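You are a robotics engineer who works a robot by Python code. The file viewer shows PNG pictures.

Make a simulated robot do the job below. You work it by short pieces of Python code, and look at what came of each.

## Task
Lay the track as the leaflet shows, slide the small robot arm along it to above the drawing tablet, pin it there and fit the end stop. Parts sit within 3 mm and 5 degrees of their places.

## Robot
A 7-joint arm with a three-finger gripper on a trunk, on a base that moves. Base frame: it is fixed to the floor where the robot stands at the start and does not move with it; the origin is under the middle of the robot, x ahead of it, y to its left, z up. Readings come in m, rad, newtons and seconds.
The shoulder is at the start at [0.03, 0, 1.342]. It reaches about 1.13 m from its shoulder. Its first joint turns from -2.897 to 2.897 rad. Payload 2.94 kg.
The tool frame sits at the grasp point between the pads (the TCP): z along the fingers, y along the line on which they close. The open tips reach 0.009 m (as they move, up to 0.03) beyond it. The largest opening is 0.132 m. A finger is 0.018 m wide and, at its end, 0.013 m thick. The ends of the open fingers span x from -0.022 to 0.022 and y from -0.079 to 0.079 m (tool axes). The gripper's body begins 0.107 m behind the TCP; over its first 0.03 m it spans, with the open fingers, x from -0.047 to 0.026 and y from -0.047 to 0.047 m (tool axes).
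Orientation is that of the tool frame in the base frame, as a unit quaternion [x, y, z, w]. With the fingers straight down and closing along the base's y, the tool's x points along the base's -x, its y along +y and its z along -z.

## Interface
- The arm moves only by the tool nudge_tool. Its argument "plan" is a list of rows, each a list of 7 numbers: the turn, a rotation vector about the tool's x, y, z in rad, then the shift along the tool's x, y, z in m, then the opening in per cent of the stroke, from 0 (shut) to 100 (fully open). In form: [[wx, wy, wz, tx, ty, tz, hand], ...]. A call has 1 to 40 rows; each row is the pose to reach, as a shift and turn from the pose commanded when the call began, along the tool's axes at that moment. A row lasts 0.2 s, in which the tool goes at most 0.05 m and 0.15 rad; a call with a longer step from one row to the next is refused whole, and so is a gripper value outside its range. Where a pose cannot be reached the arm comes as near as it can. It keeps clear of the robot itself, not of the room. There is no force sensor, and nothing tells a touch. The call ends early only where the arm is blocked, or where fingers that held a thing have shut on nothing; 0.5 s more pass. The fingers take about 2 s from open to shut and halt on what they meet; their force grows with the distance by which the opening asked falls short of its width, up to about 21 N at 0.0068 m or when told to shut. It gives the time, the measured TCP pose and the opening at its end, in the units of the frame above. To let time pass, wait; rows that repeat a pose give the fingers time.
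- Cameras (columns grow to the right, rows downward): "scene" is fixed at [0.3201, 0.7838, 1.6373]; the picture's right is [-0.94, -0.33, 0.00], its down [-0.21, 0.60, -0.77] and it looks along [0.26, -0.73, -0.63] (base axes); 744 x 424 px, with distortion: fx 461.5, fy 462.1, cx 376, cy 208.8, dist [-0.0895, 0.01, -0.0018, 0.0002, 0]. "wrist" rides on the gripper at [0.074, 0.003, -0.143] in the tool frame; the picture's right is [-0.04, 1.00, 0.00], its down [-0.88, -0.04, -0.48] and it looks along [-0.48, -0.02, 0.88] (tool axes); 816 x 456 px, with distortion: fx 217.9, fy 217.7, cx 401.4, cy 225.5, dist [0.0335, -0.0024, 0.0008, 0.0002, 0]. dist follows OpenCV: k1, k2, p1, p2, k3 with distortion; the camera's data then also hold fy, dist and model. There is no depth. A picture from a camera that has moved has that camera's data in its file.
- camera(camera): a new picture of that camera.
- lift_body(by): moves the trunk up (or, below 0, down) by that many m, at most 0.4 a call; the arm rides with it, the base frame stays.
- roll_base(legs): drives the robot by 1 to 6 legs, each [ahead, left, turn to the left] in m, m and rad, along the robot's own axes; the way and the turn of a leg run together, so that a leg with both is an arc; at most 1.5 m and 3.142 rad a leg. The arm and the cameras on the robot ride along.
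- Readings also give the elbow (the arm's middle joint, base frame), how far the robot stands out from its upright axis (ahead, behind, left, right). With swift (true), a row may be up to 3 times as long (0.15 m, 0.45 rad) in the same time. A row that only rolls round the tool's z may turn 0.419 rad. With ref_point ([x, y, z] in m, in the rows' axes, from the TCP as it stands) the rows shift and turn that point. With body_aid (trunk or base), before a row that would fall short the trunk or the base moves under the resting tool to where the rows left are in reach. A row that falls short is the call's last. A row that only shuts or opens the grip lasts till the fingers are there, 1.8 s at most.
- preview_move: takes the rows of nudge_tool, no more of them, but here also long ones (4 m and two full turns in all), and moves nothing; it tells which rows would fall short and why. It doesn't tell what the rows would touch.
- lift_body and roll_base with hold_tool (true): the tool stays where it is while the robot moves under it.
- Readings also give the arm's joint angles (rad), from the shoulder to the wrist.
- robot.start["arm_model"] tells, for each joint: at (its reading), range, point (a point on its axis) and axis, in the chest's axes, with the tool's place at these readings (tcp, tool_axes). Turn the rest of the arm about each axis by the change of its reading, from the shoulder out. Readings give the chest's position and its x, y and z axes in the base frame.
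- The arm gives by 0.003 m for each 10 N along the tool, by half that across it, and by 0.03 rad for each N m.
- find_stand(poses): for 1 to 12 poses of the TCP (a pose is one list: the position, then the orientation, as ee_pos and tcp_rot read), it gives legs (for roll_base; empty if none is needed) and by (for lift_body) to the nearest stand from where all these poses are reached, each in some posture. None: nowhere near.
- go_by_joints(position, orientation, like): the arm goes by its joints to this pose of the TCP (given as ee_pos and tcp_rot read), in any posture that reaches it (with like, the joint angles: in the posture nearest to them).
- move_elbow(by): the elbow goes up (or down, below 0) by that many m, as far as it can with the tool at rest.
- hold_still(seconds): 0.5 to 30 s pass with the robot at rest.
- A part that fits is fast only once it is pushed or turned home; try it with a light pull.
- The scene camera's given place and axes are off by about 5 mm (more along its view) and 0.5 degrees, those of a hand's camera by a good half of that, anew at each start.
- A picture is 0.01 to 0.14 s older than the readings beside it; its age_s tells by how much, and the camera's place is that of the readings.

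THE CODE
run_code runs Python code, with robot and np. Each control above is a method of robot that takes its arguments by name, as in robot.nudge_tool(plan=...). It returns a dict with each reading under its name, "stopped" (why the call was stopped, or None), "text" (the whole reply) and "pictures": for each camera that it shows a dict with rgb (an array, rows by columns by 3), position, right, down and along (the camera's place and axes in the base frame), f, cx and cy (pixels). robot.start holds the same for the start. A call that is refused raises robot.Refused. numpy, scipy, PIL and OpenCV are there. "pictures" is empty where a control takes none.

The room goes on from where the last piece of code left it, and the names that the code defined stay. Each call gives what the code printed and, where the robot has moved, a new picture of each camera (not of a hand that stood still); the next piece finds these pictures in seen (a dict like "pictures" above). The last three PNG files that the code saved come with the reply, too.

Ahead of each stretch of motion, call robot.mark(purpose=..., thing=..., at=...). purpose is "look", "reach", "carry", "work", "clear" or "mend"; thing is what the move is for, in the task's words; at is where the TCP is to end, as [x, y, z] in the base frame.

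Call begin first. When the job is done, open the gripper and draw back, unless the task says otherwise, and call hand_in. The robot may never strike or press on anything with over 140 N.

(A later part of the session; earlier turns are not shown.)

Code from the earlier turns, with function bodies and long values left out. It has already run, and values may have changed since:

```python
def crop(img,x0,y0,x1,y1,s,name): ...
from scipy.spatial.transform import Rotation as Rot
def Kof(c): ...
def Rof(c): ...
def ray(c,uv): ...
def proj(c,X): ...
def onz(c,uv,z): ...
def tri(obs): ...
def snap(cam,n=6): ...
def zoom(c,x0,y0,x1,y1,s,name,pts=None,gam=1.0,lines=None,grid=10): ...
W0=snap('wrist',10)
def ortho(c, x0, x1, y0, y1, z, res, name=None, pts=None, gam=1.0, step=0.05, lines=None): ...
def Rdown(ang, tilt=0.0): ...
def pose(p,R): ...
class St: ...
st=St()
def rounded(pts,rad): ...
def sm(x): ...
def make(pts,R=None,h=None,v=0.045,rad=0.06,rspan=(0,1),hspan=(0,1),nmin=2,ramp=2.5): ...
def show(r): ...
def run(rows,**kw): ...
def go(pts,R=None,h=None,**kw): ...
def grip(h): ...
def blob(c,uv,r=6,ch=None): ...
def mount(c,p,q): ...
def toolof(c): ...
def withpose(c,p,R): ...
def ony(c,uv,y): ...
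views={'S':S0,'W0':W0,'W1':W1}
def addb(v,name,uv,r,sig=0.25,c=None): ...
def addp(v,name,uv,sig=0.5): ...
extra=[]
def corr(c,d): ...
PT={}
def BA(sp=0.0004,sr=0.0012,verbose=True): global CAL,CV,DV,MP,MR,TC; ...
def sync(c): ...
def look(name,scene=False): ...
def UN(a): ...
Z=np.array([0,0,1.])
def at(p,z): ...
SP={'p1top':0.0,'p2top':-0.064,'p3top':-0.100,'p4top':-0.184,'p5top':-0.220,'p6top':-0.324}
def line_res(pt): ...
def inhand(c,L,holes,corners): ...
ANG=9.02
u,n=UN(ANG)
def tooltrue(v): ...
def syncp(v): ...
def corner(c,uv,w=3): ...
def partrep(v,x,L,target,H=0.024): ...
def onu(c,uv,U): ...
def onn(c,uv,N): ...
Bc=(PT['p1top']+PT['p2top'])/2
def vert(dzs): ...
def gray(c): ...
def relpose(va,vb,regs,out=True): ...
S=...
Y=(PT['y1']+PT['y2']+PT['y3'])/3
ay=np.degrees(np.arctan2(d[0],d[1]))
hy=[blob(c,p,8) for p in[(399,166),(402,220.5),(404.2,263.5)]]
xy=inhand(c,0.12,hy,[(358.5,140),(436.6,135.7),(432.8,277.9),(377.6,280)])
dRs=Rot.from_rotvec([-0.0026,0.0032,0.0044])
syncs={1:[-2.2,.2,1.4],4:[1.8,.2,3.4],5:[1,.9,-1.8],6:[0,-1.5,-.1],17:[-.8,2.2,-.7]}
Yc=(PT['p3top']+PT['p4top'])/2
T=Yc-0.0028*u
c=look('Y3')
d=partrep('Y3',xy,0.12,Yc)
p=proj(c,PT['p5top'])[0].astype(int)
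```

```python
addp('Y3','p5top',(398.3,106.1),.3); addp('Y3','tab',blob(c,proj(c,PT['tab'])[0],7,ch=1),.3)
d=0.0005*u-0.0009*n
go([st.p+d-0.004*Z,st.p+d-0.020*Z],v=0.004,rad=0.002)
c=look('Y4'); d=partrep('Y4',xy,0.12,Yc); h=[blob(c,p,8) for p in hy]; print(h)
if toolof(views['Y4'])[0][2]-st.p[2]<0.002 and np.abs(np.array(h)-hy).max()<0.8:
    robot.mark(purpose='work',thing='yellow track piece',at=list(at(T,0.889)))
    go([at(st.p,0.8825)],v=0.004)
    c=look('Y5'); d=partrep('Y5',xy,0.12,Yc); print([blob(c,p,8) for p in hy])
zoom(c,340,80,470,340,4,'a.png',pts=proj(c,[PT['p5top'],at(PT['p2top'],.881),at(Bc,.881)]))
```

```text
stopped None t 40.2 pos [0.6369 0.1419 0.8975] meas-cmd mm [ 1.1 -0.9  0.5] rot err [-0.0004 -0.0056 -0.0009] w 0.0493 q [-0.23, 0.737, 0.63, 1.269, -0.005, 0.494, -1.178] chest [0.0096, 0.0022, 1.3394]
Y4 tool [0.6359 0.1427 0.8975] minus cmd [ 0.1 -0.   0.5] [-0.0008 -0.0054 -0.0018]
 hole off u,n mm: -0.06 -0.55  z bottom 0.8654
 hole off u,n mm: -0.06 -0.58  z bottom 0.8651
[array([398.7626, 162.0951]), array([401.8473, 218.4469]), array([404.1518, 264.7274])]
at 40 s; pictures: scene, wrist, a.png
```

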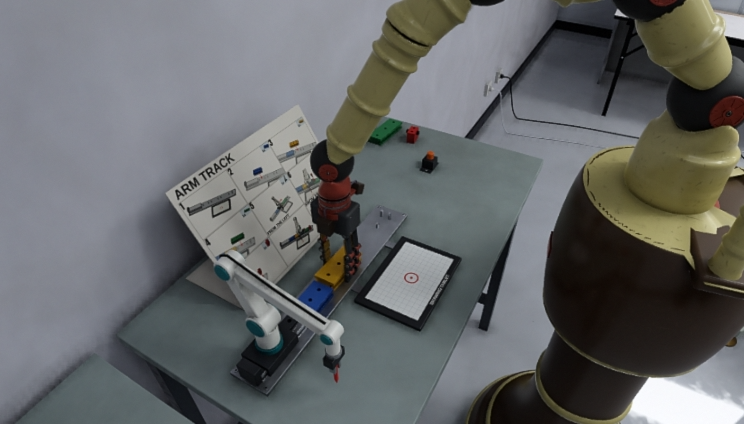

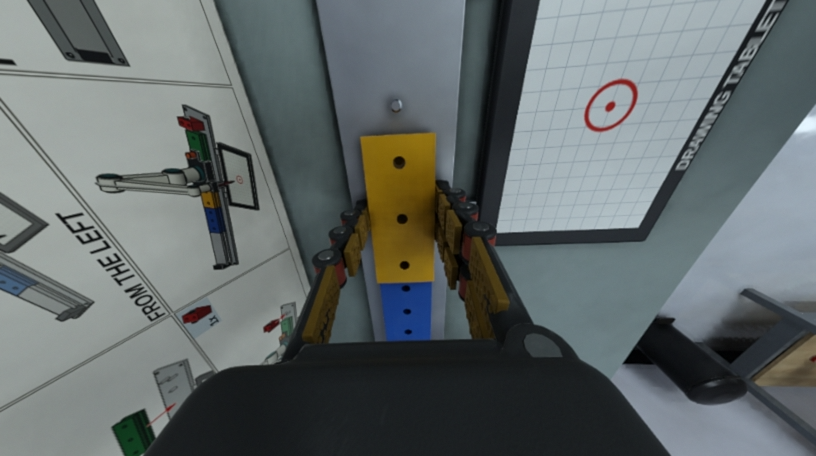

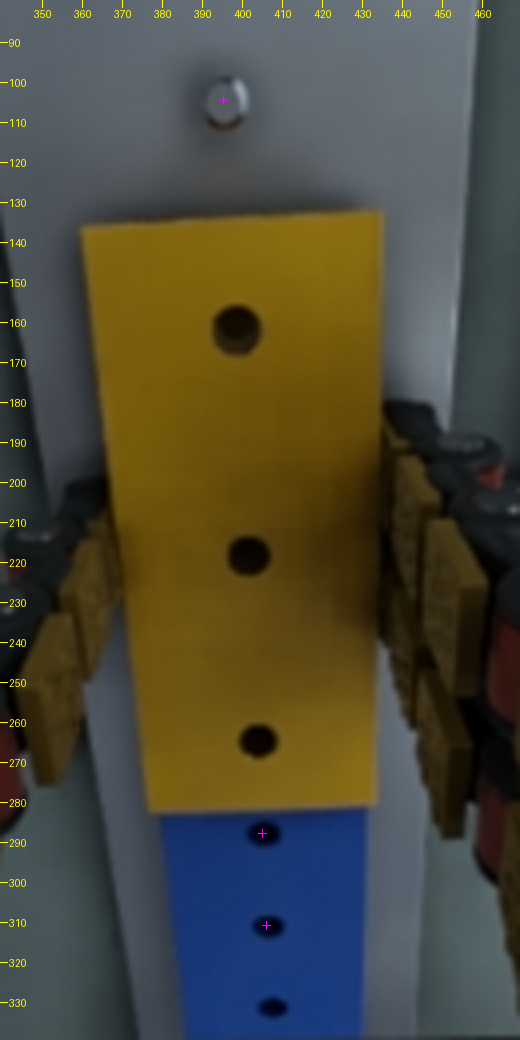

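```python
addp('Y4','p5top',(396.0,105.0),.4); addp('Y4','tab',blob(c,proj(c,PT['tab'])[0],8,ch=1),.3)
for v in('Y3','Y4'):
    addp(v,'tD',corner(CV[v],proj(CV[v],PT['tD'])[0]),.7)
    for k,P_ in(('B2',Bc),('B1',PT['p1top']))+((('B3',PT['p2top']),) if v=='Y4' else ()):
        PT.setdefault(k,at(P_,.881)); addb(v,k,proj(CV[v],at(P_,.881))[0],6,.3)
addp('S','B3',blob(S,(318.5,289),3.5),.3); addp('S','B2',blob(S,(309.6,299.3),3.5),.3)
extra.append(lambda pt:np.array([pt['B1'][2]-pt['B2'][2],pt['B3'][2]-pt['B2'][2]])/0.0003)
BA(verbose=False); print([PT[k] for k in('B1','B2','B3')],[PT[k] for k in SP])
zoom(c,350,122,445,180,12,'a.png',grid=5); zoom(c,360,250,450,300,12,'b.png',grid=5,gam=.7)
x2=inhand(c,0.12,h,[(359.4,136.1),(435.3,132.2),(433.4,280.6),(376.6,282.8)])
Yc=(PT['p3top']+PT['p4top'])/2
partrep('Y4',x2,0.12,Yc); partrep('Y3',xy,0.12,Yc)
S2=snap('scene',5); zoom(S2,295,245,375,315,14,'c.png',gam=.7)
```

```text
cost 25.37432627787729 n 179 scene [ 0.0017  0.0074 -0.0052 -0.0014 -0.0058 -0.0095] hand [ 0.0009 -0.0015 -0.001   0.0005 -0.0056  0.0055]
[array([0.6595, 0.2853, 0.8811]), array([0.6543, 0.2535, 0.8811]), array([0.649 , 0.2212, 0.8811])] [array([0.6595, 0.2853, 0.8709]), array([0.6495, 0.222 , 0.871 ]), array([0.6437, 0.1866, 0.871 ]), array([0.6305, 0.1032, 0.871 ]), array([0.6249, 0.0676, 0.8709]), array([ 0.6085, -0.0353,  0.871 ])]
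in hand [-0.0003 -0.0001  0.0073  0.0016 -0.073   0.0011] cost 8.470713448486043
 hole off u,n mm: -0.33 -0.24  z bottom 0.8630
 hole off u,n mm: -0.55 -0.25  z bottom 0.8691
 hole off u,n mm: -0.98 1.07  z bottom 0.8850
 hole off u,n mm: -0.98 0.99  z bottom 0.8850
at 40 s; pictures: a.png, b.png, c.png
```

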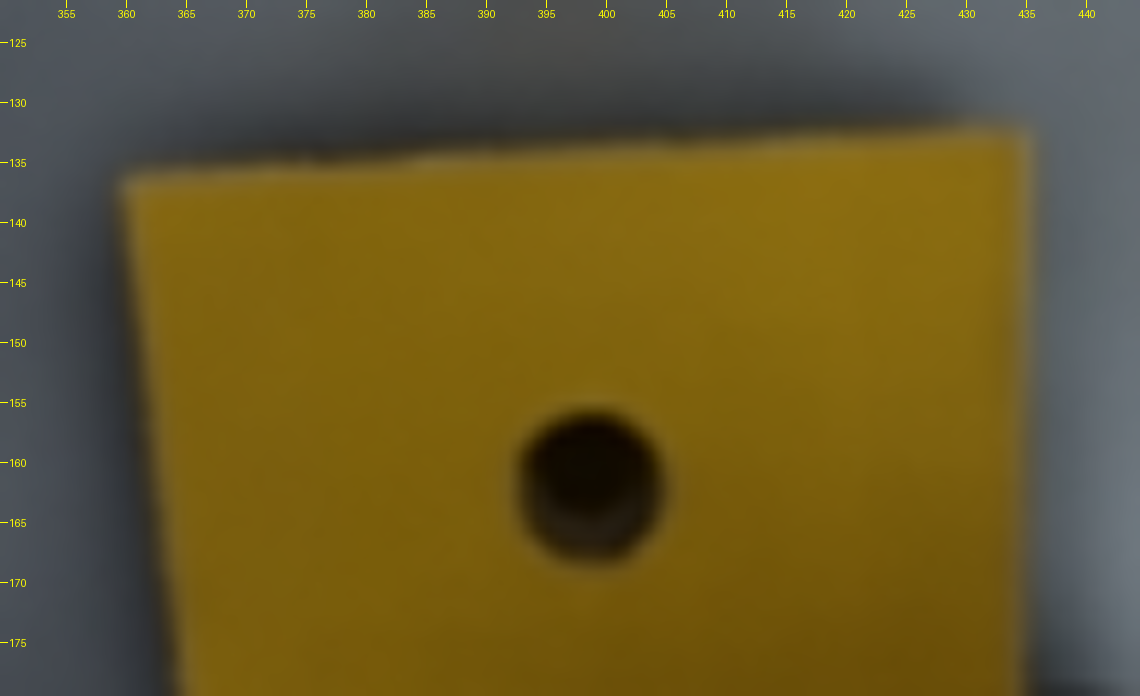

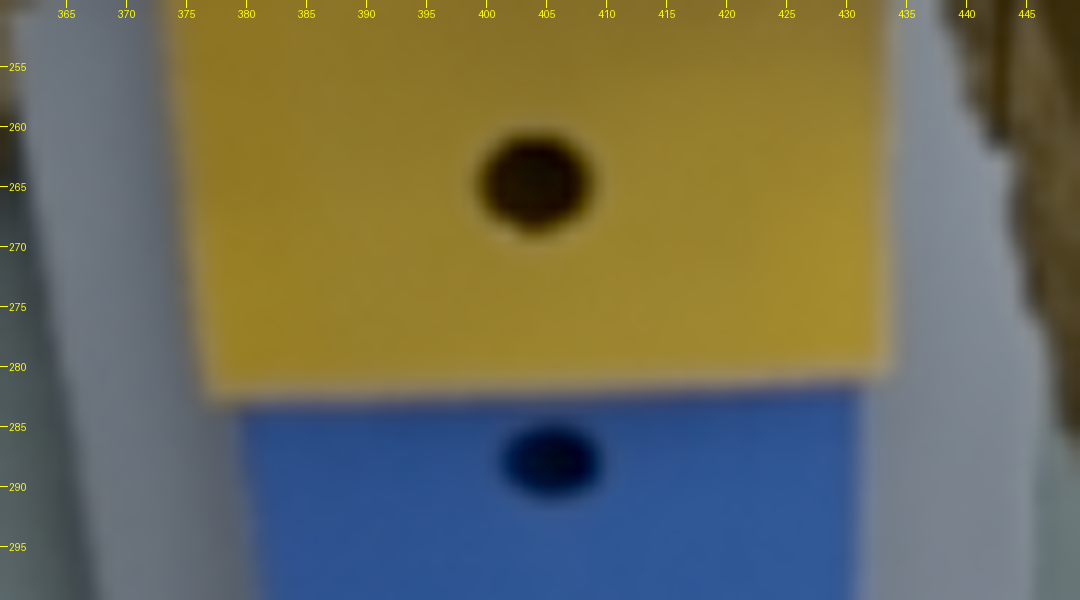

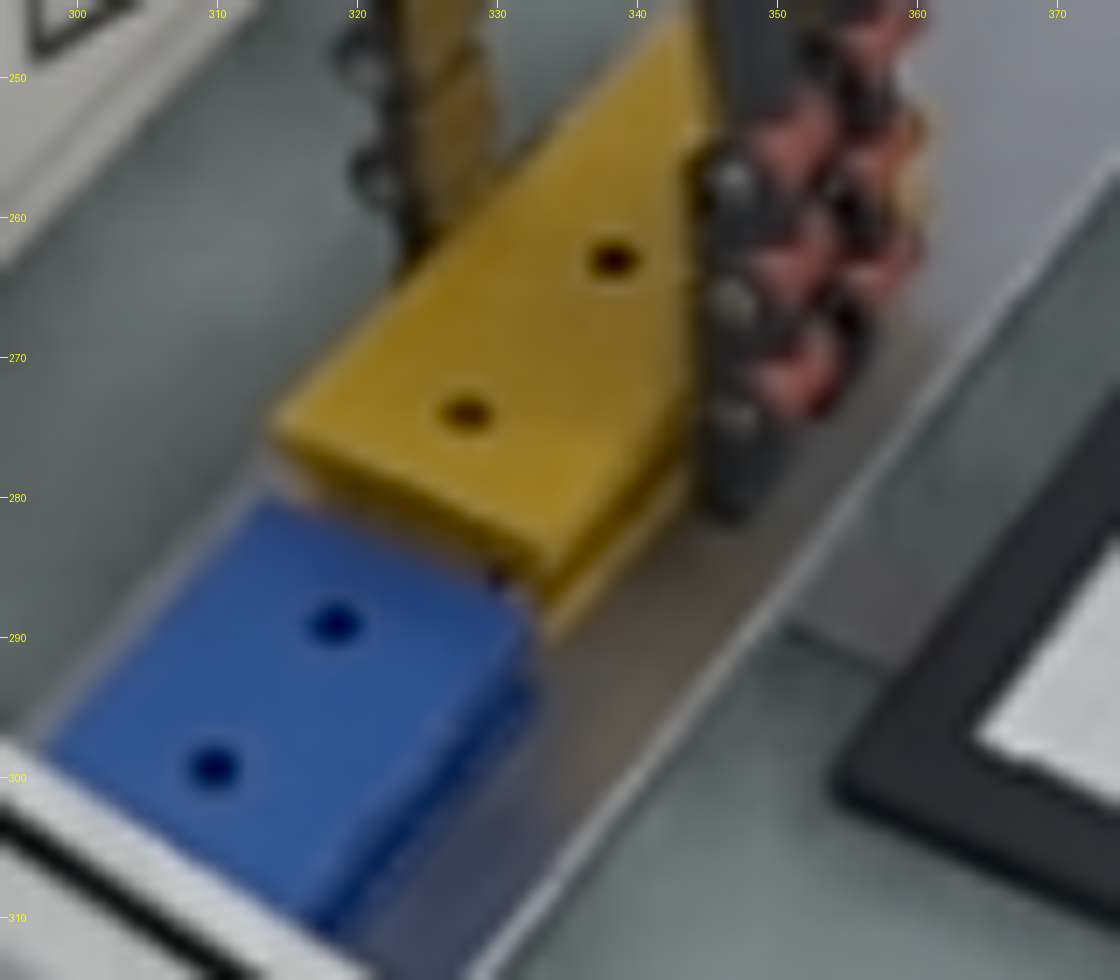

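```python
piv=at(PT['p4top'],0.867)
Rl=Rot.from_rotvec(st.R.apply([0,1,0])*0.075)
tp=piv+Rl.apply(st.p-piv)+0.0003*u+0.0002*n; print((tp-st.p)@u,(tp-st.p)[2])
robot.mark(purpose='mend',thing='yellow track piece',at=list(tp))
go([tp],Rl*st.R,nmin=4)
c=look('Y5'); h=[blob(c,p,8) for p in h]; print(h); partrep('Y5',x2,0.12,Yc)
S2=snap('scene',5); zoom(S2,295,245,375,315,12,'c.png',gam=.7)
```

```text
0.0024357951948411633 -0.0030719663248746087
stopped None t 41.3 pos [0.635  0.1446 0.8934] meas-cmd mm [-1.4 -0.5 -0.5] rot err [ 0.0025 -0.0018 -0.0024] w 0.0493 q [-0.262, 0.763, 0.618, 1.243, -0.126, 0.543, -1.044] chest [0.01, 0.0033, 1.3405]
Y5 tool [0.6355 0.1449 0.8942] minus cmd [-0.8 -0.2  0.2] [ 0.004   0.0002 -0.0022]
[array([398.7523, 162.1551]), array([401.8445, 218.4657]), array([404.1144, 264.6933])]
 hole off u,n mm: -0.42 -1.49  z bottom 0.8627
 hole off u,n mm: -0.42 -1.44  z bottom 0.8629
at 41 s; pictures: scene, wrist, c.png
```

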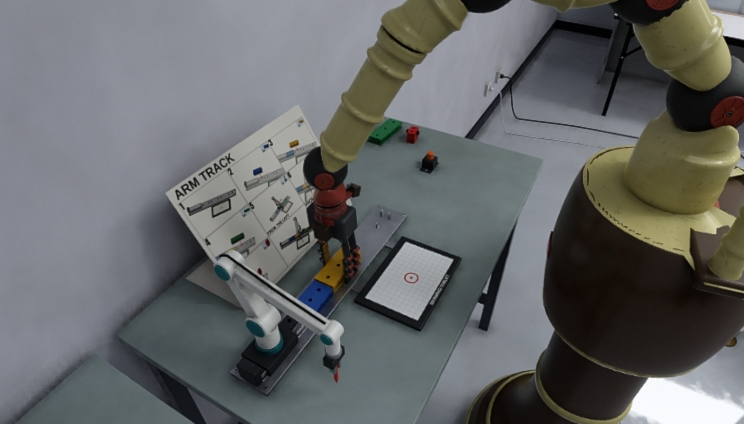

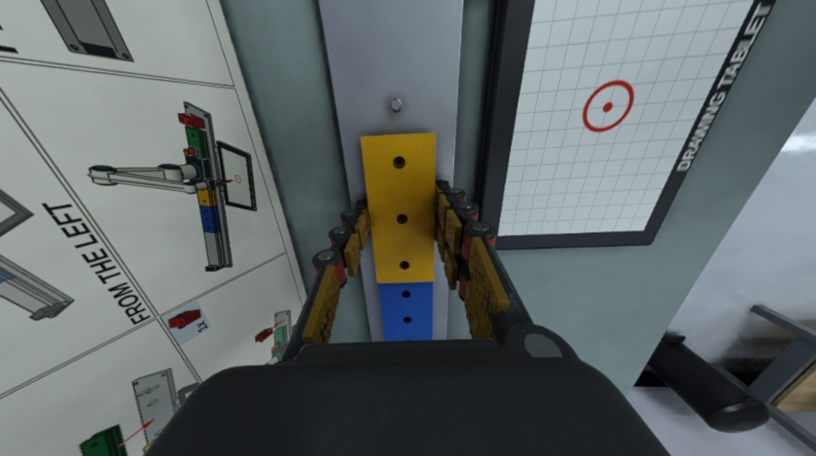

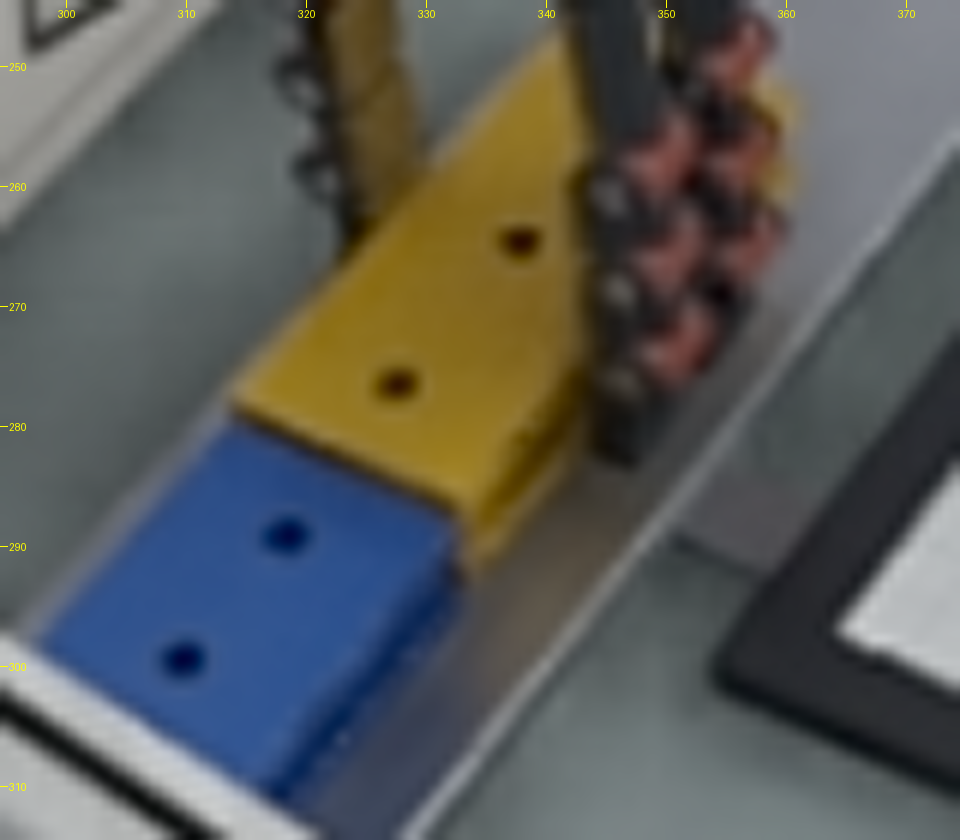

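```python
robot.mark(purpose='work',thing='yellow track piece',at=list(at(st.p,0.888)))
go([at(st.p,0.8805)+0.0004*n],v=0.004)
c=look('Y6'); print([blob(c,p,8) for p in h]); partrep('Y6',x2,0.12,Yc)
S3=snap('scene',5); zoom(S3,295,245,375,315,10,'c.png',gam=.7); zoom(c,360,250,450,330,10,'b.png',grid=5,gam=.7)
vert([0.003,0.0065,0.009,0.0103])
c=look('Y7'); print([blob(c,p,8) for p in h]); partrep('Y7',x2,0.12,Yc)
regsY=[(520,10,660,235,0.8591,40),(385,90,410,120,0.871,4),(395,290,420,335,0.881,3),(640,310,810,410,0.1,15)]
relpose('Y6','Y7',regsY); zoom(c,360,250,450,330,10,'a.png',grid=5,gam=.7)
```

```text
stopped None t 42.6 pos [0.6372 0.1455 0.8908] meas-cmd mm [ 0.4  0.4 10.3] rot err [0.0062 0.0093 0.    ] w 0.0499 q [-0.26, 0.792, 0.604, 1.218, -0.11, 0.565, -1.061] chest [0.0038, 0.001, 1.341]
Y6 tool [0.638  0.1438 0.8905] minus cmd [ 1.3 -1.2 10. ] [ 0.0069  0.0083 -0.0004]
[array([398.8572, 162.454 ]), array([401.931 , 218.6168]), array([404.1874, 264.6401])]
 hole off u,n mm: -1.02 0.94  z bottom 0.8591
 hole off u,n mm: -1.02 0.85  z bottom 0.8594
stopped None t 43.6 pos [0.6371 0.1456 0.8912] meas-cmd mm [0.3 0.5 0.4] rot err [ 0.0045  0.0051 -0.0026] w 0.0497 q [-0.26, 0.778, 0.611, 1.23, -0.12, 0.553, -1.049] chest [0.0076, 0.0027, 1.3401]
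Y7 tool [0.6372 0.1447 0.8901] minus cmd [ 0.4 -0.4 -0.7] [ 0.0049  0.0054 -0.0029]
[array([398.8414, 162.5394]), array([401.9292, 218.6441]), array([404.1987, 264.6163])]
 hole off u,n mm: -0.33 -0.01  z bottom 0.8587
 hole off u,n mm: -0.33 0.11  z bottom 0.8589
Y6 -> Y7 du,dn,dz mm [ 0.06 -0.21  0.28] dR [-0.0027 -0.0043 -0.0002] rms 0.21 62
at 44 s; pictures: scene, wrist, c.png, b.png, a.png
```

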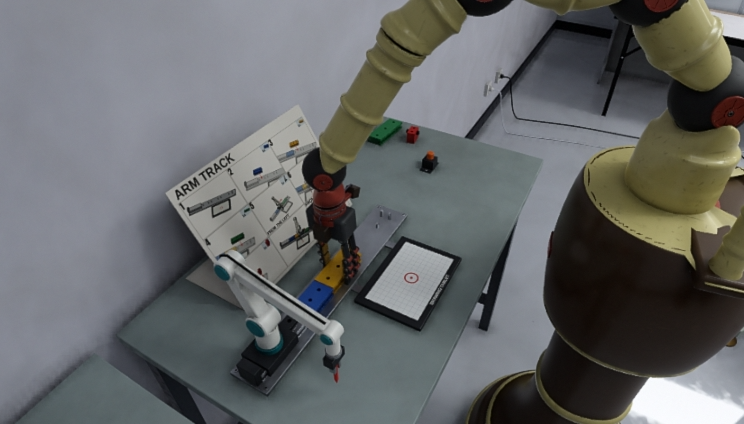

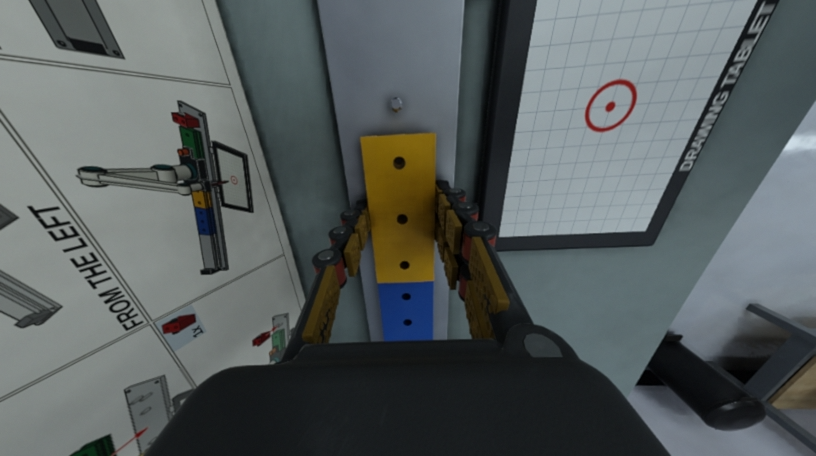

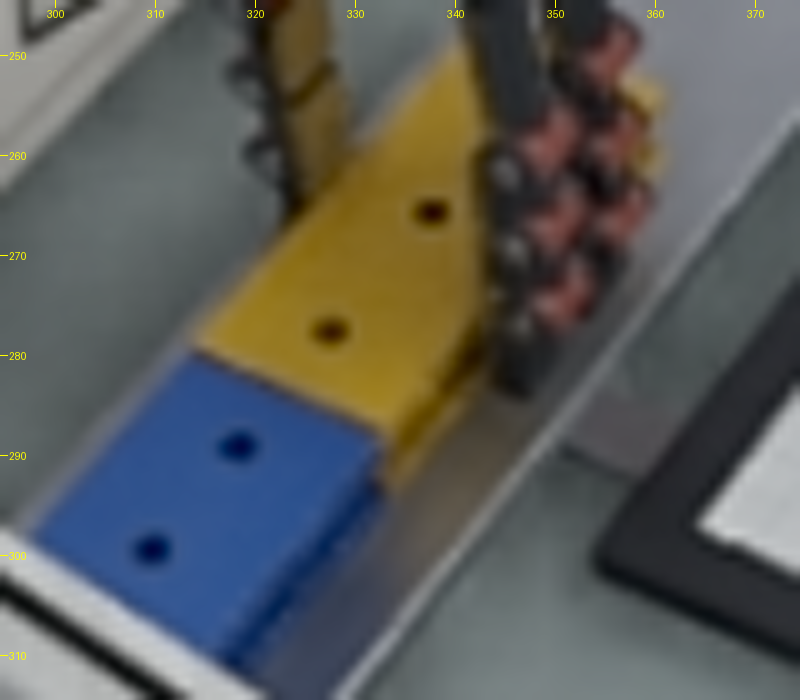

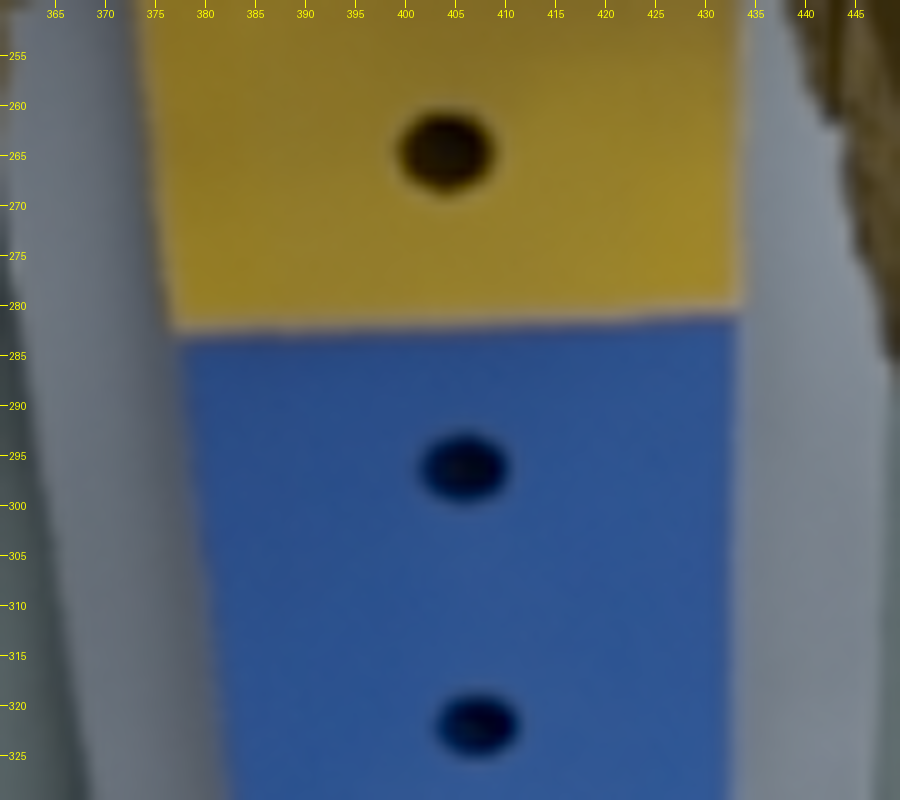

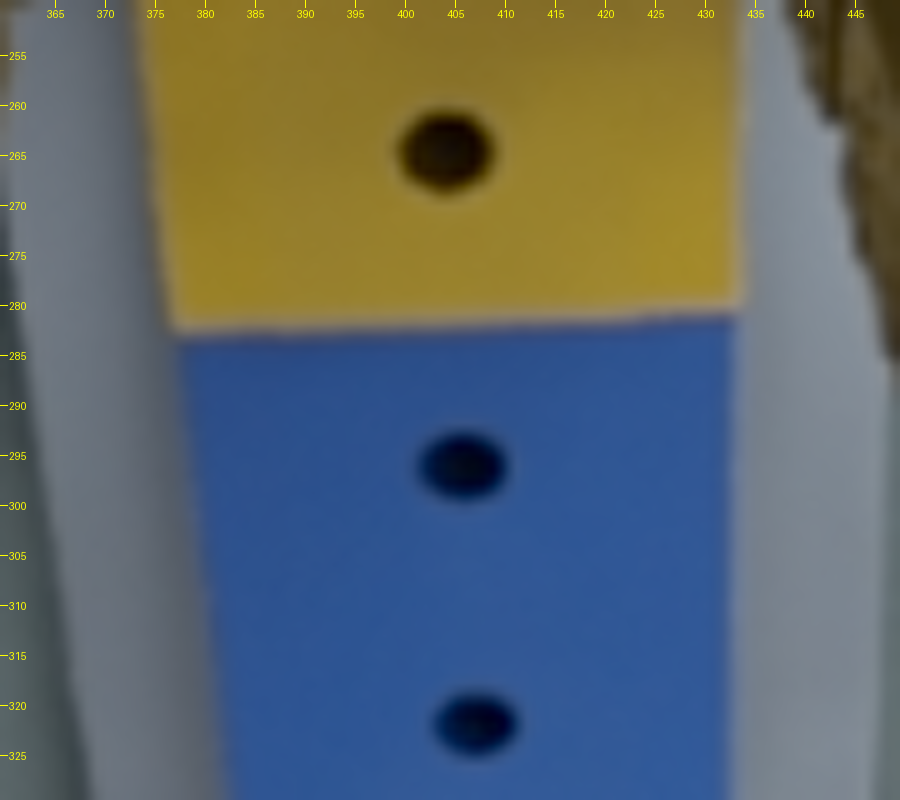

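```python
tp=at(Yc,0.8915); robot.mark(purpose='mend',thing='yellow track piece',at=list(tp))
rows=[[0,0,0,0,0,0,45.]]+[r[:6]+[45.] for r in make([tp],Rdown(ANG-0.15),nmin=3)]
run(rows)
c=look('Y8')
hh=[blob(c,p,8) for p in proj(c,[at(PT['p4top'],.881),at(Yc,.881),at(PT['p3top'],.881)])]
S4=snap('scene',5); zoom(S4,295,245,375,315,10,'c.png',gam=.7); zoom(c,360,250,450,330,10,'b.png',grid=5,gam=.7)
for S_ in(S3,S4): print([blob(S_,p,3.5) for p in[(337.6,265.8),(327.5,277.8),(318.2,289.1),(309.7,299.4)]])
print([tri([(c,a),(CV['S'],blob(S4,b,3.5))]) for a,b in zip(hh[1:]+[blob(c,proj(c,PT['B3'])[0],7)],[(337.6,265.8),(327.5,277.8),(318.2,289.1)])])
```

```text
stopped None t 45.4 pos [0.639  0.145  0.8911] meas-cmd mm [ 1.9  0.1 -0.4] rot err [-0.0046 -0.0039 -0.0037] w 0.0595 q [-0.236, 0.757, 0.625, 1.255, -0.012, 0.499, -1.166] chest [0.0076, 0.0029, 1.3402]
Y8 tool [0.6382 0.1452 0.8916] minus cmd [1.1 0.2 0.1] [-0.0059 -0.002  -0.0038]
[array([337.756 , 265.7919]), array([327.6238, 277.6471]), array([318.453 , 289.1311]), array([309.715 , 299.5145])]
[array([337.6666, 266.11  ]), array([327.4882, 278.1629]), array([318.4208, 289.1685]), array([309.7188, 299.516 ])]
[(array([0.6382, 0.1452, 0.881 ]), [array([ 0.8, -0.4]), array([-0.3, -0.1])]), (array([0.6446, 0.1864, 0.8814]), [array([ 0.9, -0.5]), array([-0.4, -0.1])]), (array([0.6497, 0.2218, 0.8814]), [array([ 0.8, -0.4]), array([-0.3, -0.1])])]
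at 45 s; pictures: scene, wrist, c.png, b.png
```

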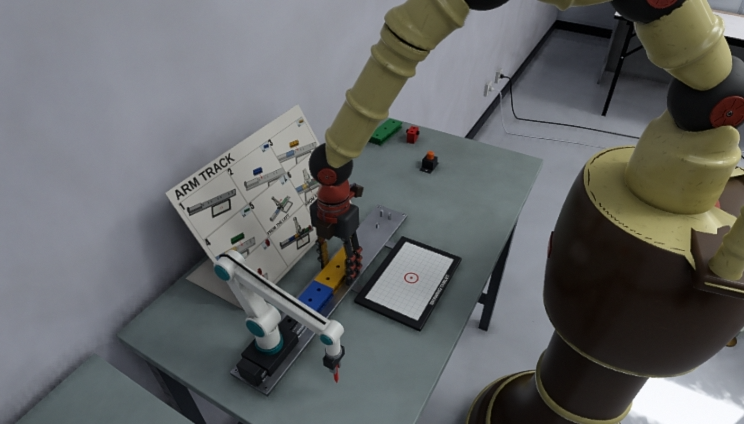

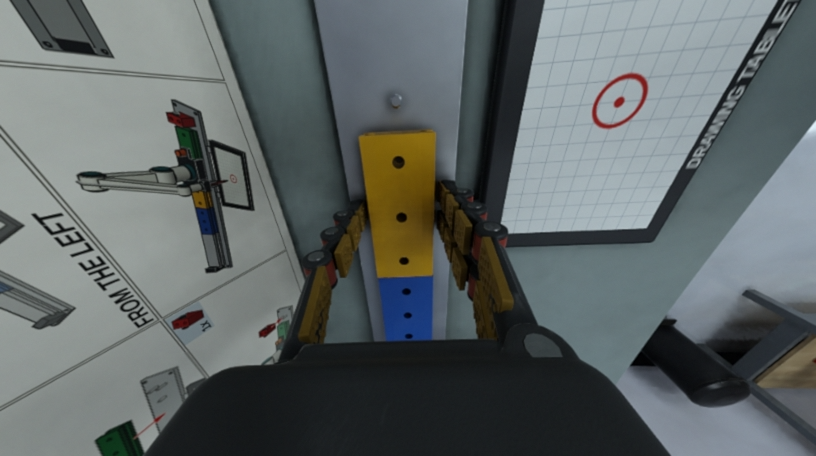

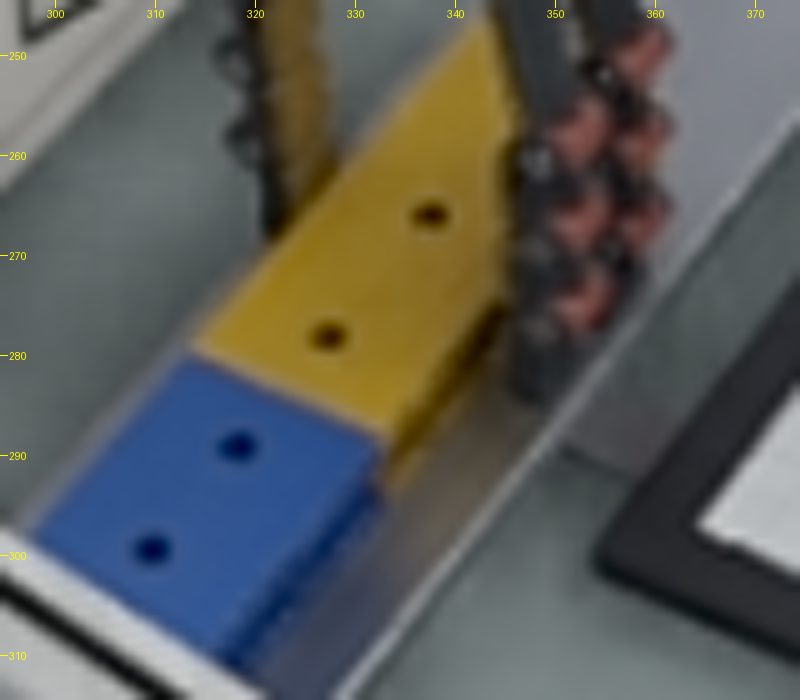

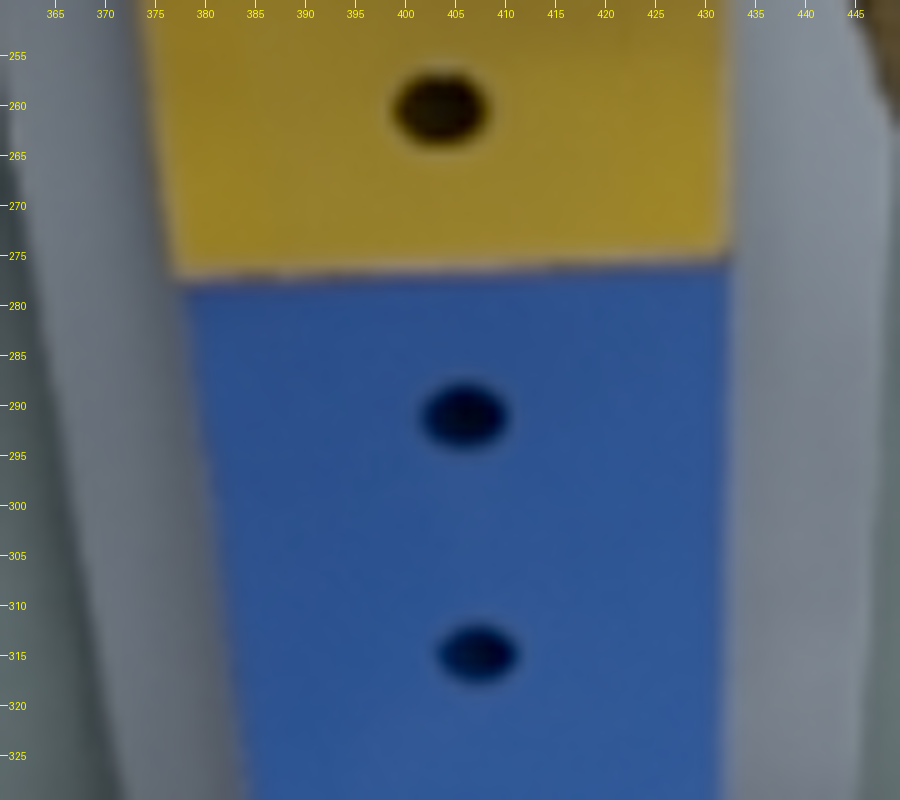

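```python
robot.mark(purpose='work',thing='yellow track piece',at=list(at(st.p,0.891)))
grip(0)
vert([-0.002,-0.005,-0.0075])
c=look('Y9'); h9=[blob(c,p,8) for p in hh]; print(h9)
vert([0.003,0.0065,0.009,0.0105])
c=look('Y10'); print([blob(c,p,8) for p in hh])
relpose('Y9','Y10',regsY); zoom(c,360,250,450,330,10,'a.png',grid=5,gam=.7)
S5=snap('scene',5); print([blob(S5,p,3.5) for p in[(337.6,265.8),(327.5,277.8)]])
```

```text
stopped None t 46.9 pos [0.6388 0.1449 0.8913] meas-cmd mm [ 1.7 -0.  -0.2] rot err [-0.003  -0.0026 -0.0009] w 0.0497 q [-0.234, 0.754, 0.627, 1.258, -0.005, 0.492, -1.176] chest [0.0076, 0.0032, 1.3402]
stopped None t 47.8 pos [0.6392 0.145  0.8912] meas-cmd mm [2.1 0.1 7.2] rot err [-0.0015 -0.0013 -0.0009] w 0.0497 q [-0.234, 0.764, 0.621, 1.248, -0.003, 0.501, -1.178] chest [0.0039, 0.0021, 1.3415]
Y9 tool [0.6389 0.1438 0.8925] minus cmd [ 1.8 -1.1  8.5] [-0.0035 -0.0032 -0.0024]
[array([398.6359, 161.7687]), array([401.7663, 216.684 ]), array([404.0004, 260.0789])]
stopped None t 49.0 pos [0.638  0.1452 0.8929] meas-cmd mm [ 0.9  0.3 -1.6] rot err [-0.003  -0.0026 -0.0009] w 0.0497 q [-0.234, 0.75, 0.627, 1.26, -0.005, 0.494, -1.176] chest [0.0086, 0.0031, 1.341]
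Y10 tool [0.6378 0.1459 0.8929] minus cmd [ 0.7  0.9 -1.6] [-0.002  -0.0045 -0.0014]
[array([398.671 , 161.8414]), array([401.795 , 216.8028]), array([404.1248, 260.2429])]
Y9 -> Y10 du,dn,dz mm [ 0.03 -0.23  1.27] dR [-0.     -0.0004  0.0001] rms 0.48 62
[array([337.9113, 265.8505]), array([327.6905, 277.9603])]
at 49 s; pictures: scene, wrist, a.png
```

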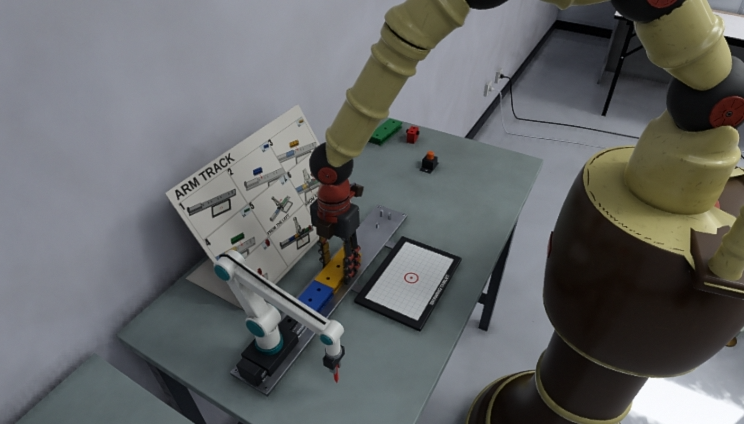

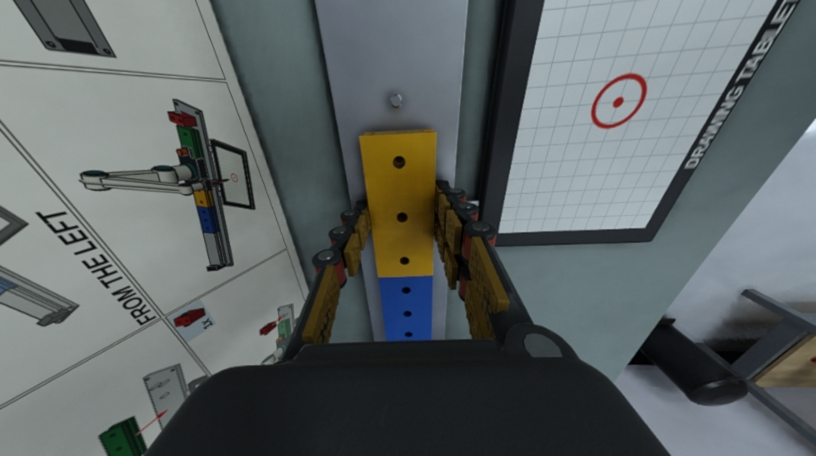

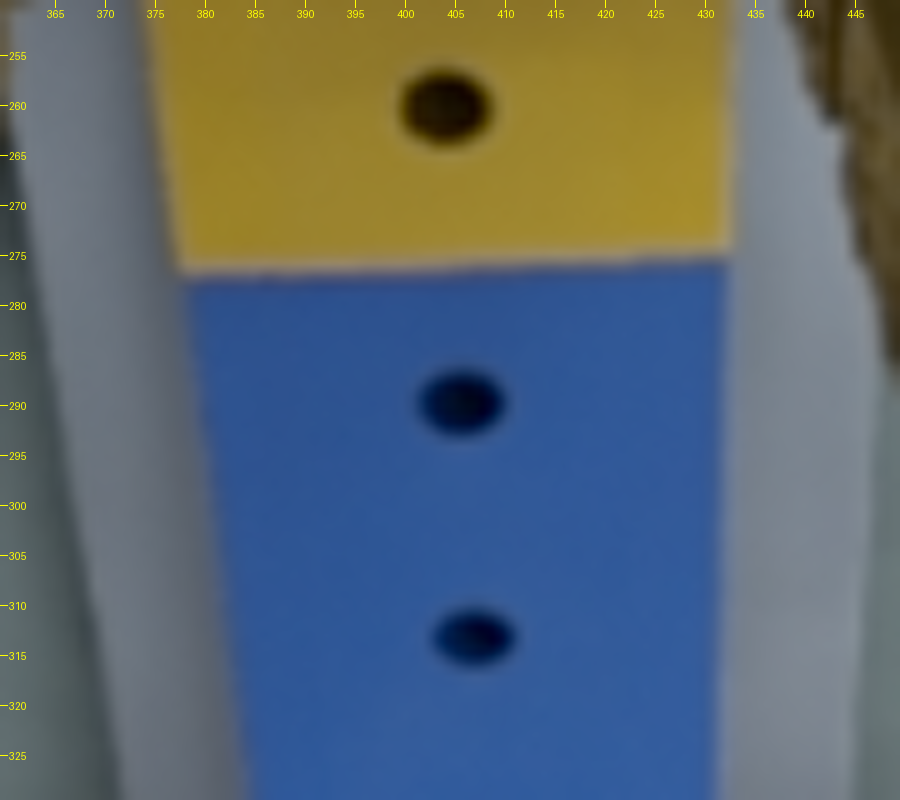

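```python
vert([0.001,0.002])
c=look('Y11'); print([blob(c,p,8) for p in hh])
relpose('Y10','Y11',regsY); relpose('Y9','Y11',regsY);
```

```text
stopped None t 49.7 pos [0.636  0.1451 0.8962] meas-cmd mm [-1.1  0.2 -0.3] rot err [-0.0002 -0.0028 -0.0009] w 0.0497 q [-0.234, 0.744, 0.627, 1.265, -0.003, 0.494, -1.178] chest [0.0085, 0.0032, 1.3411]
Y11 tool [0.6373 0.1444 0.896 ] minus cmd [ 0.1 -0.5 -0.5] [-0.0009 -0.0046 -0.0004]
[array([398.6711, 161.8254]), array([401.798 , 216.8034]), array([404.1165, 260.2356])]
Y10 -> Y11 du,dn,dz mm [-0.61  0.09  2.98] dR [ 0.0008 -0.0005 -0.0002] rms 0.4 62
Y9 -> Y11 du,dn,dz mm [-0.59 -0.16  4.33] dR [ 0.001  -0.0013 -0.0001] rms 0.58 62
at 50 s; pictures: scene, wrist
```

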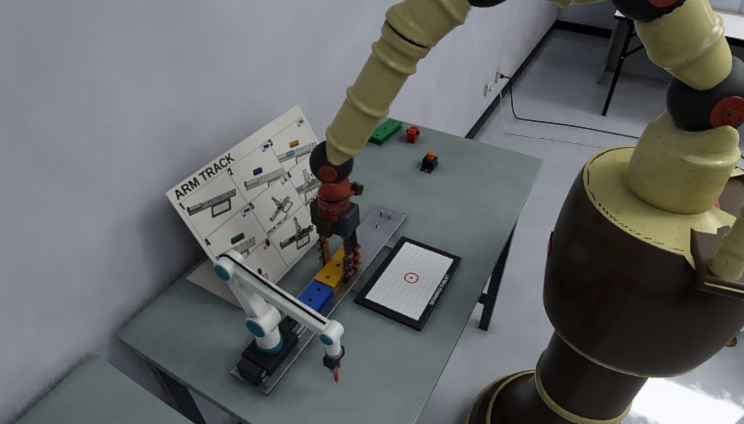

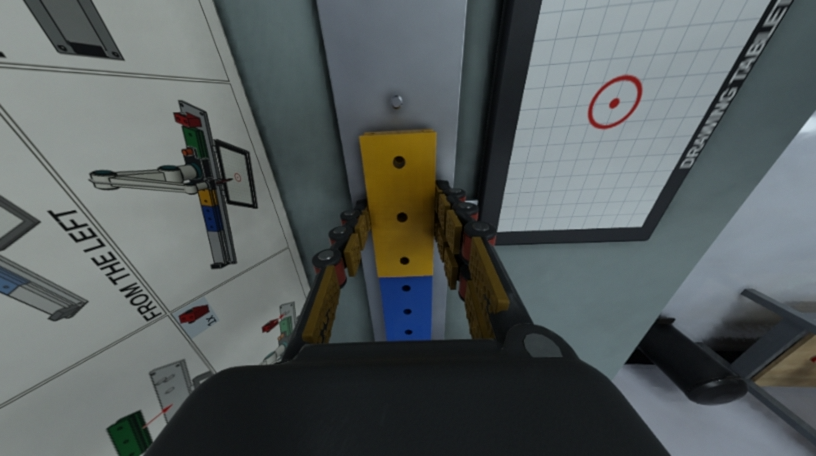

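```python
robot.mark(purpose='work',thing='yellow track piece',at=list(at(st.p,0.891)))
vert([-0.002,-0.006,-0.009])
robot.mark(purpose='clear',thing='yellow track piece',at=list(at(st.p,0.93)))
dz=list(map(float,st.R.inv().apply([0,0,0.0035])))
run([[0,0,0]+dz+[0.],[0,0,0]+dz+[55.]])
for v in('Y5','Y6','Y7','Y8','Y9','Y10','Y11'): views.pop(v)
G=(PT['g1']+PT['g2']+PT['g3'])/3; d=PT['g3']-PT['g1']; ag=np.degrees(np.arctan2(d[0],d[1])); print(G,ag)
assert st.r['width']>0.068
robot.mark(purpose='reach',thing='green track piece',at=list(at(G,0.882)))
go([at(st.p,0.965),at(st.p-0.16*u,0.965)],rad=0.04)
b0=np.array(st.r['robot x, y, heading'])
r=robot.roll_base(legs=[[0.0,-0.17,0.0]]); print(r['text'])
b1=np.array(r['robot x, y, heading']); print(b0,b1)
Rb=Rot.from_rotvec([0,0,b1[2]-b0[2]]); st.p=at(b1,0)+Rb.apply(st.p-at(b0,0)); st.R=Rb*st.R; show(r)
c=look('T1')
zoom(c,340,120,470,340,5,'a.png',pts=proj(c,[PT['p6top'],PT['p5top']]))
```

```text
stopped None t 50.4 pos [0.6367 0.1449 0.8899] meas-cmd mm [-0.4 -0.   2.4] rot err [-0.0015 -0.0013 -0.0009] w 0.0497 q [-0.234, 0.759, 0.625, 1.253, -0.003, 0.497, -1.176] chest [0.0064, 0.0015, 1.3414]
stopped None t 51.5 pos [0.6366 0.1462 0.8912] meas-cmd mm [-0.5  1.3  0.2] rot err [-0.0015 -0.0013 -0.0009] w 0.0724 q [-0.236, 0.757, 0.625, 1.255, -0.005, 0.496, -1.176] chest [0.0067, 0.003, 1.3412]
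[ 0.7455 -0.4959  0.8711] 12.76102563014232
stopped None t 53.6 pos [ 0.6095 -0.0131  0.966 ] meas-cmd mm [-2.5  0.   1. ] rot err [-0.0015 -0.0013 -0.0009] w 0.0724 q [0.024, 0.532, 0.658, 1.445, 0.0, 0.499, -1.44] chest [0.0071, 0.0015, 1.3401]
time_s: 55.5
ee_pos: [0.6101, -0.184, 0.9662]
tcp_rot: [-0.649, 0.761, -0.002, 0.0]
width: 0.0724
joint angles: [0.024, 0.532, 0.658, 1.443, -0.003, 0.501, -1.436]
elbow: [0.3642, -0.1742, 1.5801]
trunk travel left (down, up): [-0.405, 0.135]
robot x, y, heading: [0.0018, -0.1663, -0.002]
stands out: [0.668, 0.27, 0.274, 0.27]
chest position: [0.007, -0.1684, 1.3407]
chest axes: [[1.0, -0.0023, -0.0055], [0.0023, 1.0, 0.0001], [0.0055, -0.0001, 1.0]]
[-0.0002 -0.0044  0.001 ] [ 0.0018 -0.1663 -0.002 ]
stopped None t 55.5 pos [ 0.6101 -0.184   0.9662] meas-cmd mm [-3.9 -7.2  1.2] rot err [-0.003  -0.0026 -0.0007] w 0.0724 q [0.024, 0.532, 0.658, 1.443, -0.003, 0.501, -1.436] chest [0.007, -0.1684, 1.3407]
T1 tool [ 0.6095 -0.1858  0.9669] minus cmd [-4.5 -8.9  1.9] [-0.0021 -0.0008  0.0003]
at 55 s; pictures: scene, wrist, a.png
```

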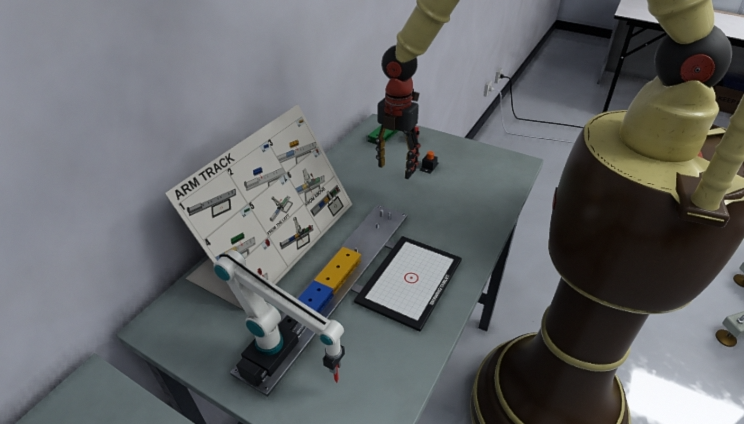

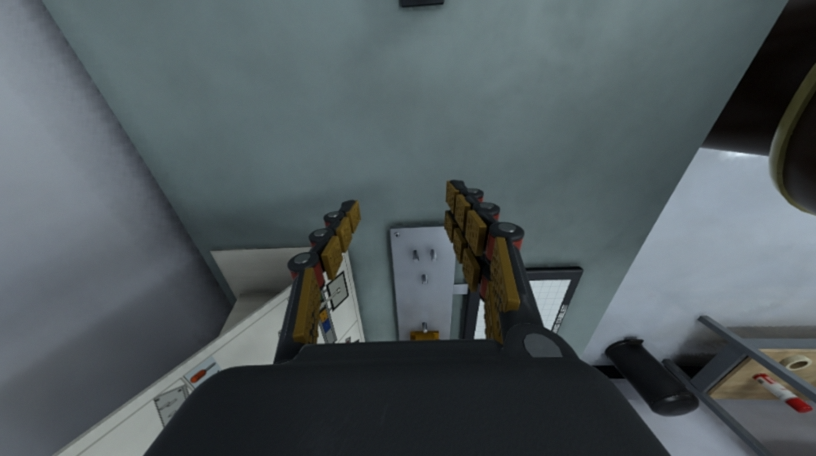

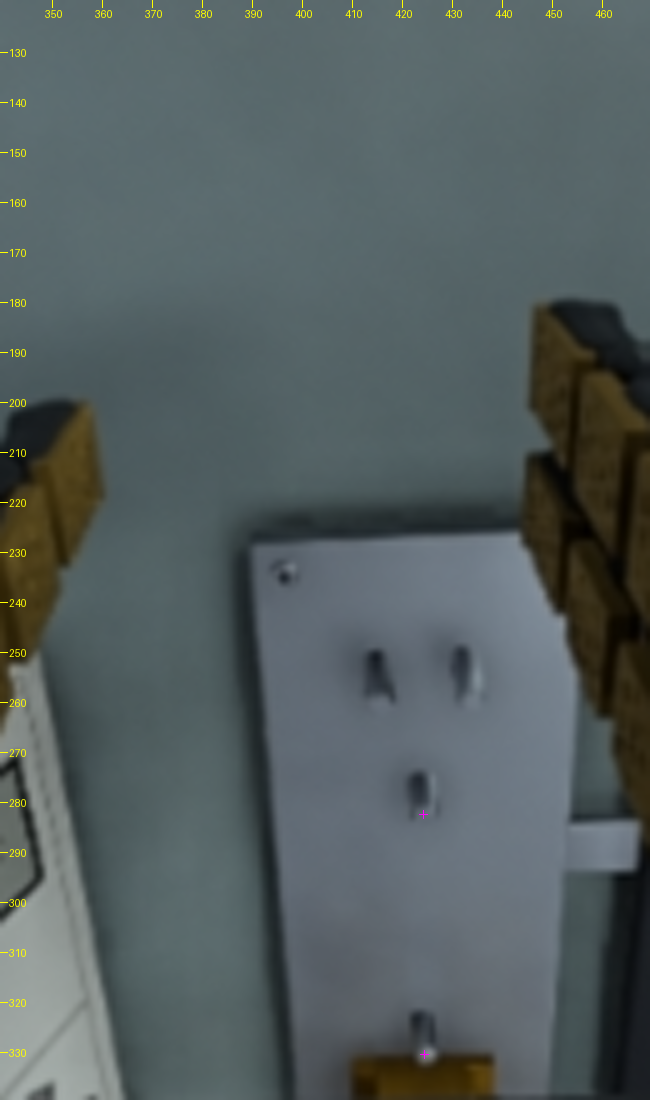

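```python
st.p=np.array([0.6112,-0.1848,0.9655])
addp('T1','p6top',(424.2,282.0),.5); addp('T1','s1',(415.2,259.3),.5); addp('T1','s2',(433.0,258.6),.5); addp('S','s1',(381.2,209.8),.5); addp('S','s2',(389.1,212.7),.5)
robot.mark(purpose='reach',thing='green track piece',at=list(at(G,0.882)))
rows=make([at(G,0.965),at(G,0.915)],Rdown(ag),rad=0.05,rspan=(0,0.9),ramp=3); print(robot.preview_move(plan=rows)['text'])
run(rows)
c=look('G1')
for k in ('g1','g2','g3','r1','r2'): print(proj(c,PT[k])[0],blob(c,proj(c,PT[k])[0],8))
```

```text
every row is in reach
stopped None t 58.9 pos [ 0.7445 -0.4949  0.9164] meas-cmd mm [-1.   1.   1.4] rot err [-0.0019 -0.0041  0.0045] w 0.0724 q [0.428, 1.133, 0.333, 0.784, 0.002, 0.881, -1.784] chest [0.0091, -0.1714, 1.3411]
G1 tool [ 0.7449 -0.494   0.9174] minus cmd [-0.7  1.9  2.4] [-0.003  -0.0045  0.0053]
[397.9588 137.0196] [398.4217 137.8957]
[400.7426 197.9168] [401.2651 198.6196]
[403.2665 245.1508] [403.6472 245.9965]
[516.0362 161.3707] [515.8985 162.4041]
[515.9882 190.0286] [516.204 191.022]
at 59 s; pictures: scene, wrist
```

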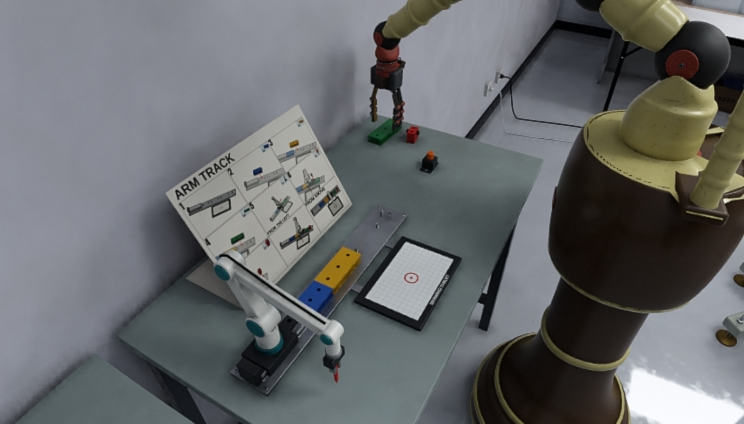

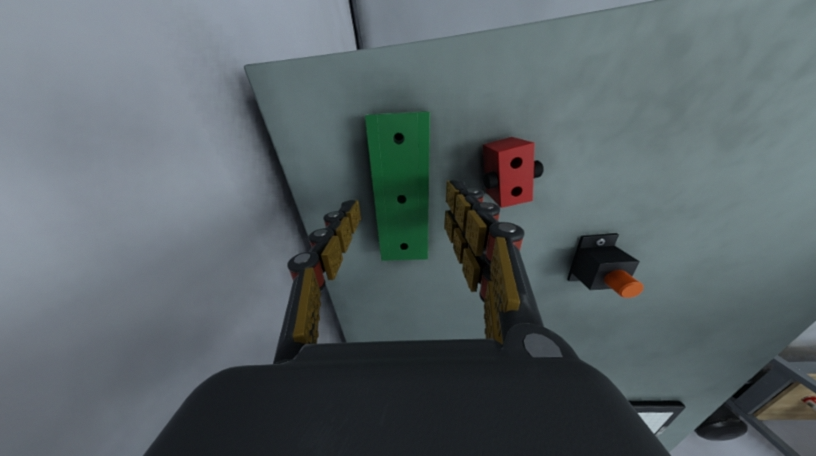

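```python
for k in ('g1','g2','g3','r1','r2'): addb('G1',k,proj(c,PT[k])[0],8)
st.p=st.p+np.array([-0.0002,0.0006,0.001]); st.R=Rot.from_rotvec([-0.0015,-0.0025,0.001])*st.R
go([at(G,0.8812)],Rdown(ag),v=0.015)
c=look('G2')
for k in ('g1','g2','g3','r1','r2'): print(proj(c,PT[k])[0],addb('G2',k,proj(c,PT[k])[0],10))
grip(0)
c=snap('wrist',3)
zoom(c,340,100,460,300,6,'a.png')
zoom(CV['G2'],480,140,720,360,5,'b.png')
```

```text
stopped None t 60.1 pos [ 0.7457 -0.4958  0.8821] meas-cmd mm [0.2 0.1 0.9] rot err [ 0.0012 -0.0016 -0.0011] w 0.0724 q [0.428, 1.206, 0.323, 0.738, 0.003, 0.867, -1.778] chest [0.0092, -0.1715, 1.3411]
G2 tool [ 0.7434 -0.4947  0.8828] minus cmd [-2.1  1.2  1.6] [ 0.0001 -0.0003 -0.0008]
[394.4345 144.8679] [396.3844 144.0356]
[398.6379 215.1697] [400.4673 214.6619]
[402.1729 267.4679] [403.5048 267.4681]
[538.1812 173.705 ] [540.3426 173.1693]
[536.7195 207.0782] [539.1595 206.8638]
stopped None t 61.6 pos [ 0.744  -0.495   0.8821] meas-cmd mm [-1.5  0.9  0.9] rot err [ 0.0028 -0.0003 -0.0011] w 0.0495 q [0.428, 1.211, 0.319, 0.733, 0.005, 0.873, -1.78] chest [0.0091, -0.1717, 1.3411]
at 62 s; pictures: scene, wrist, a.png, b.png
```

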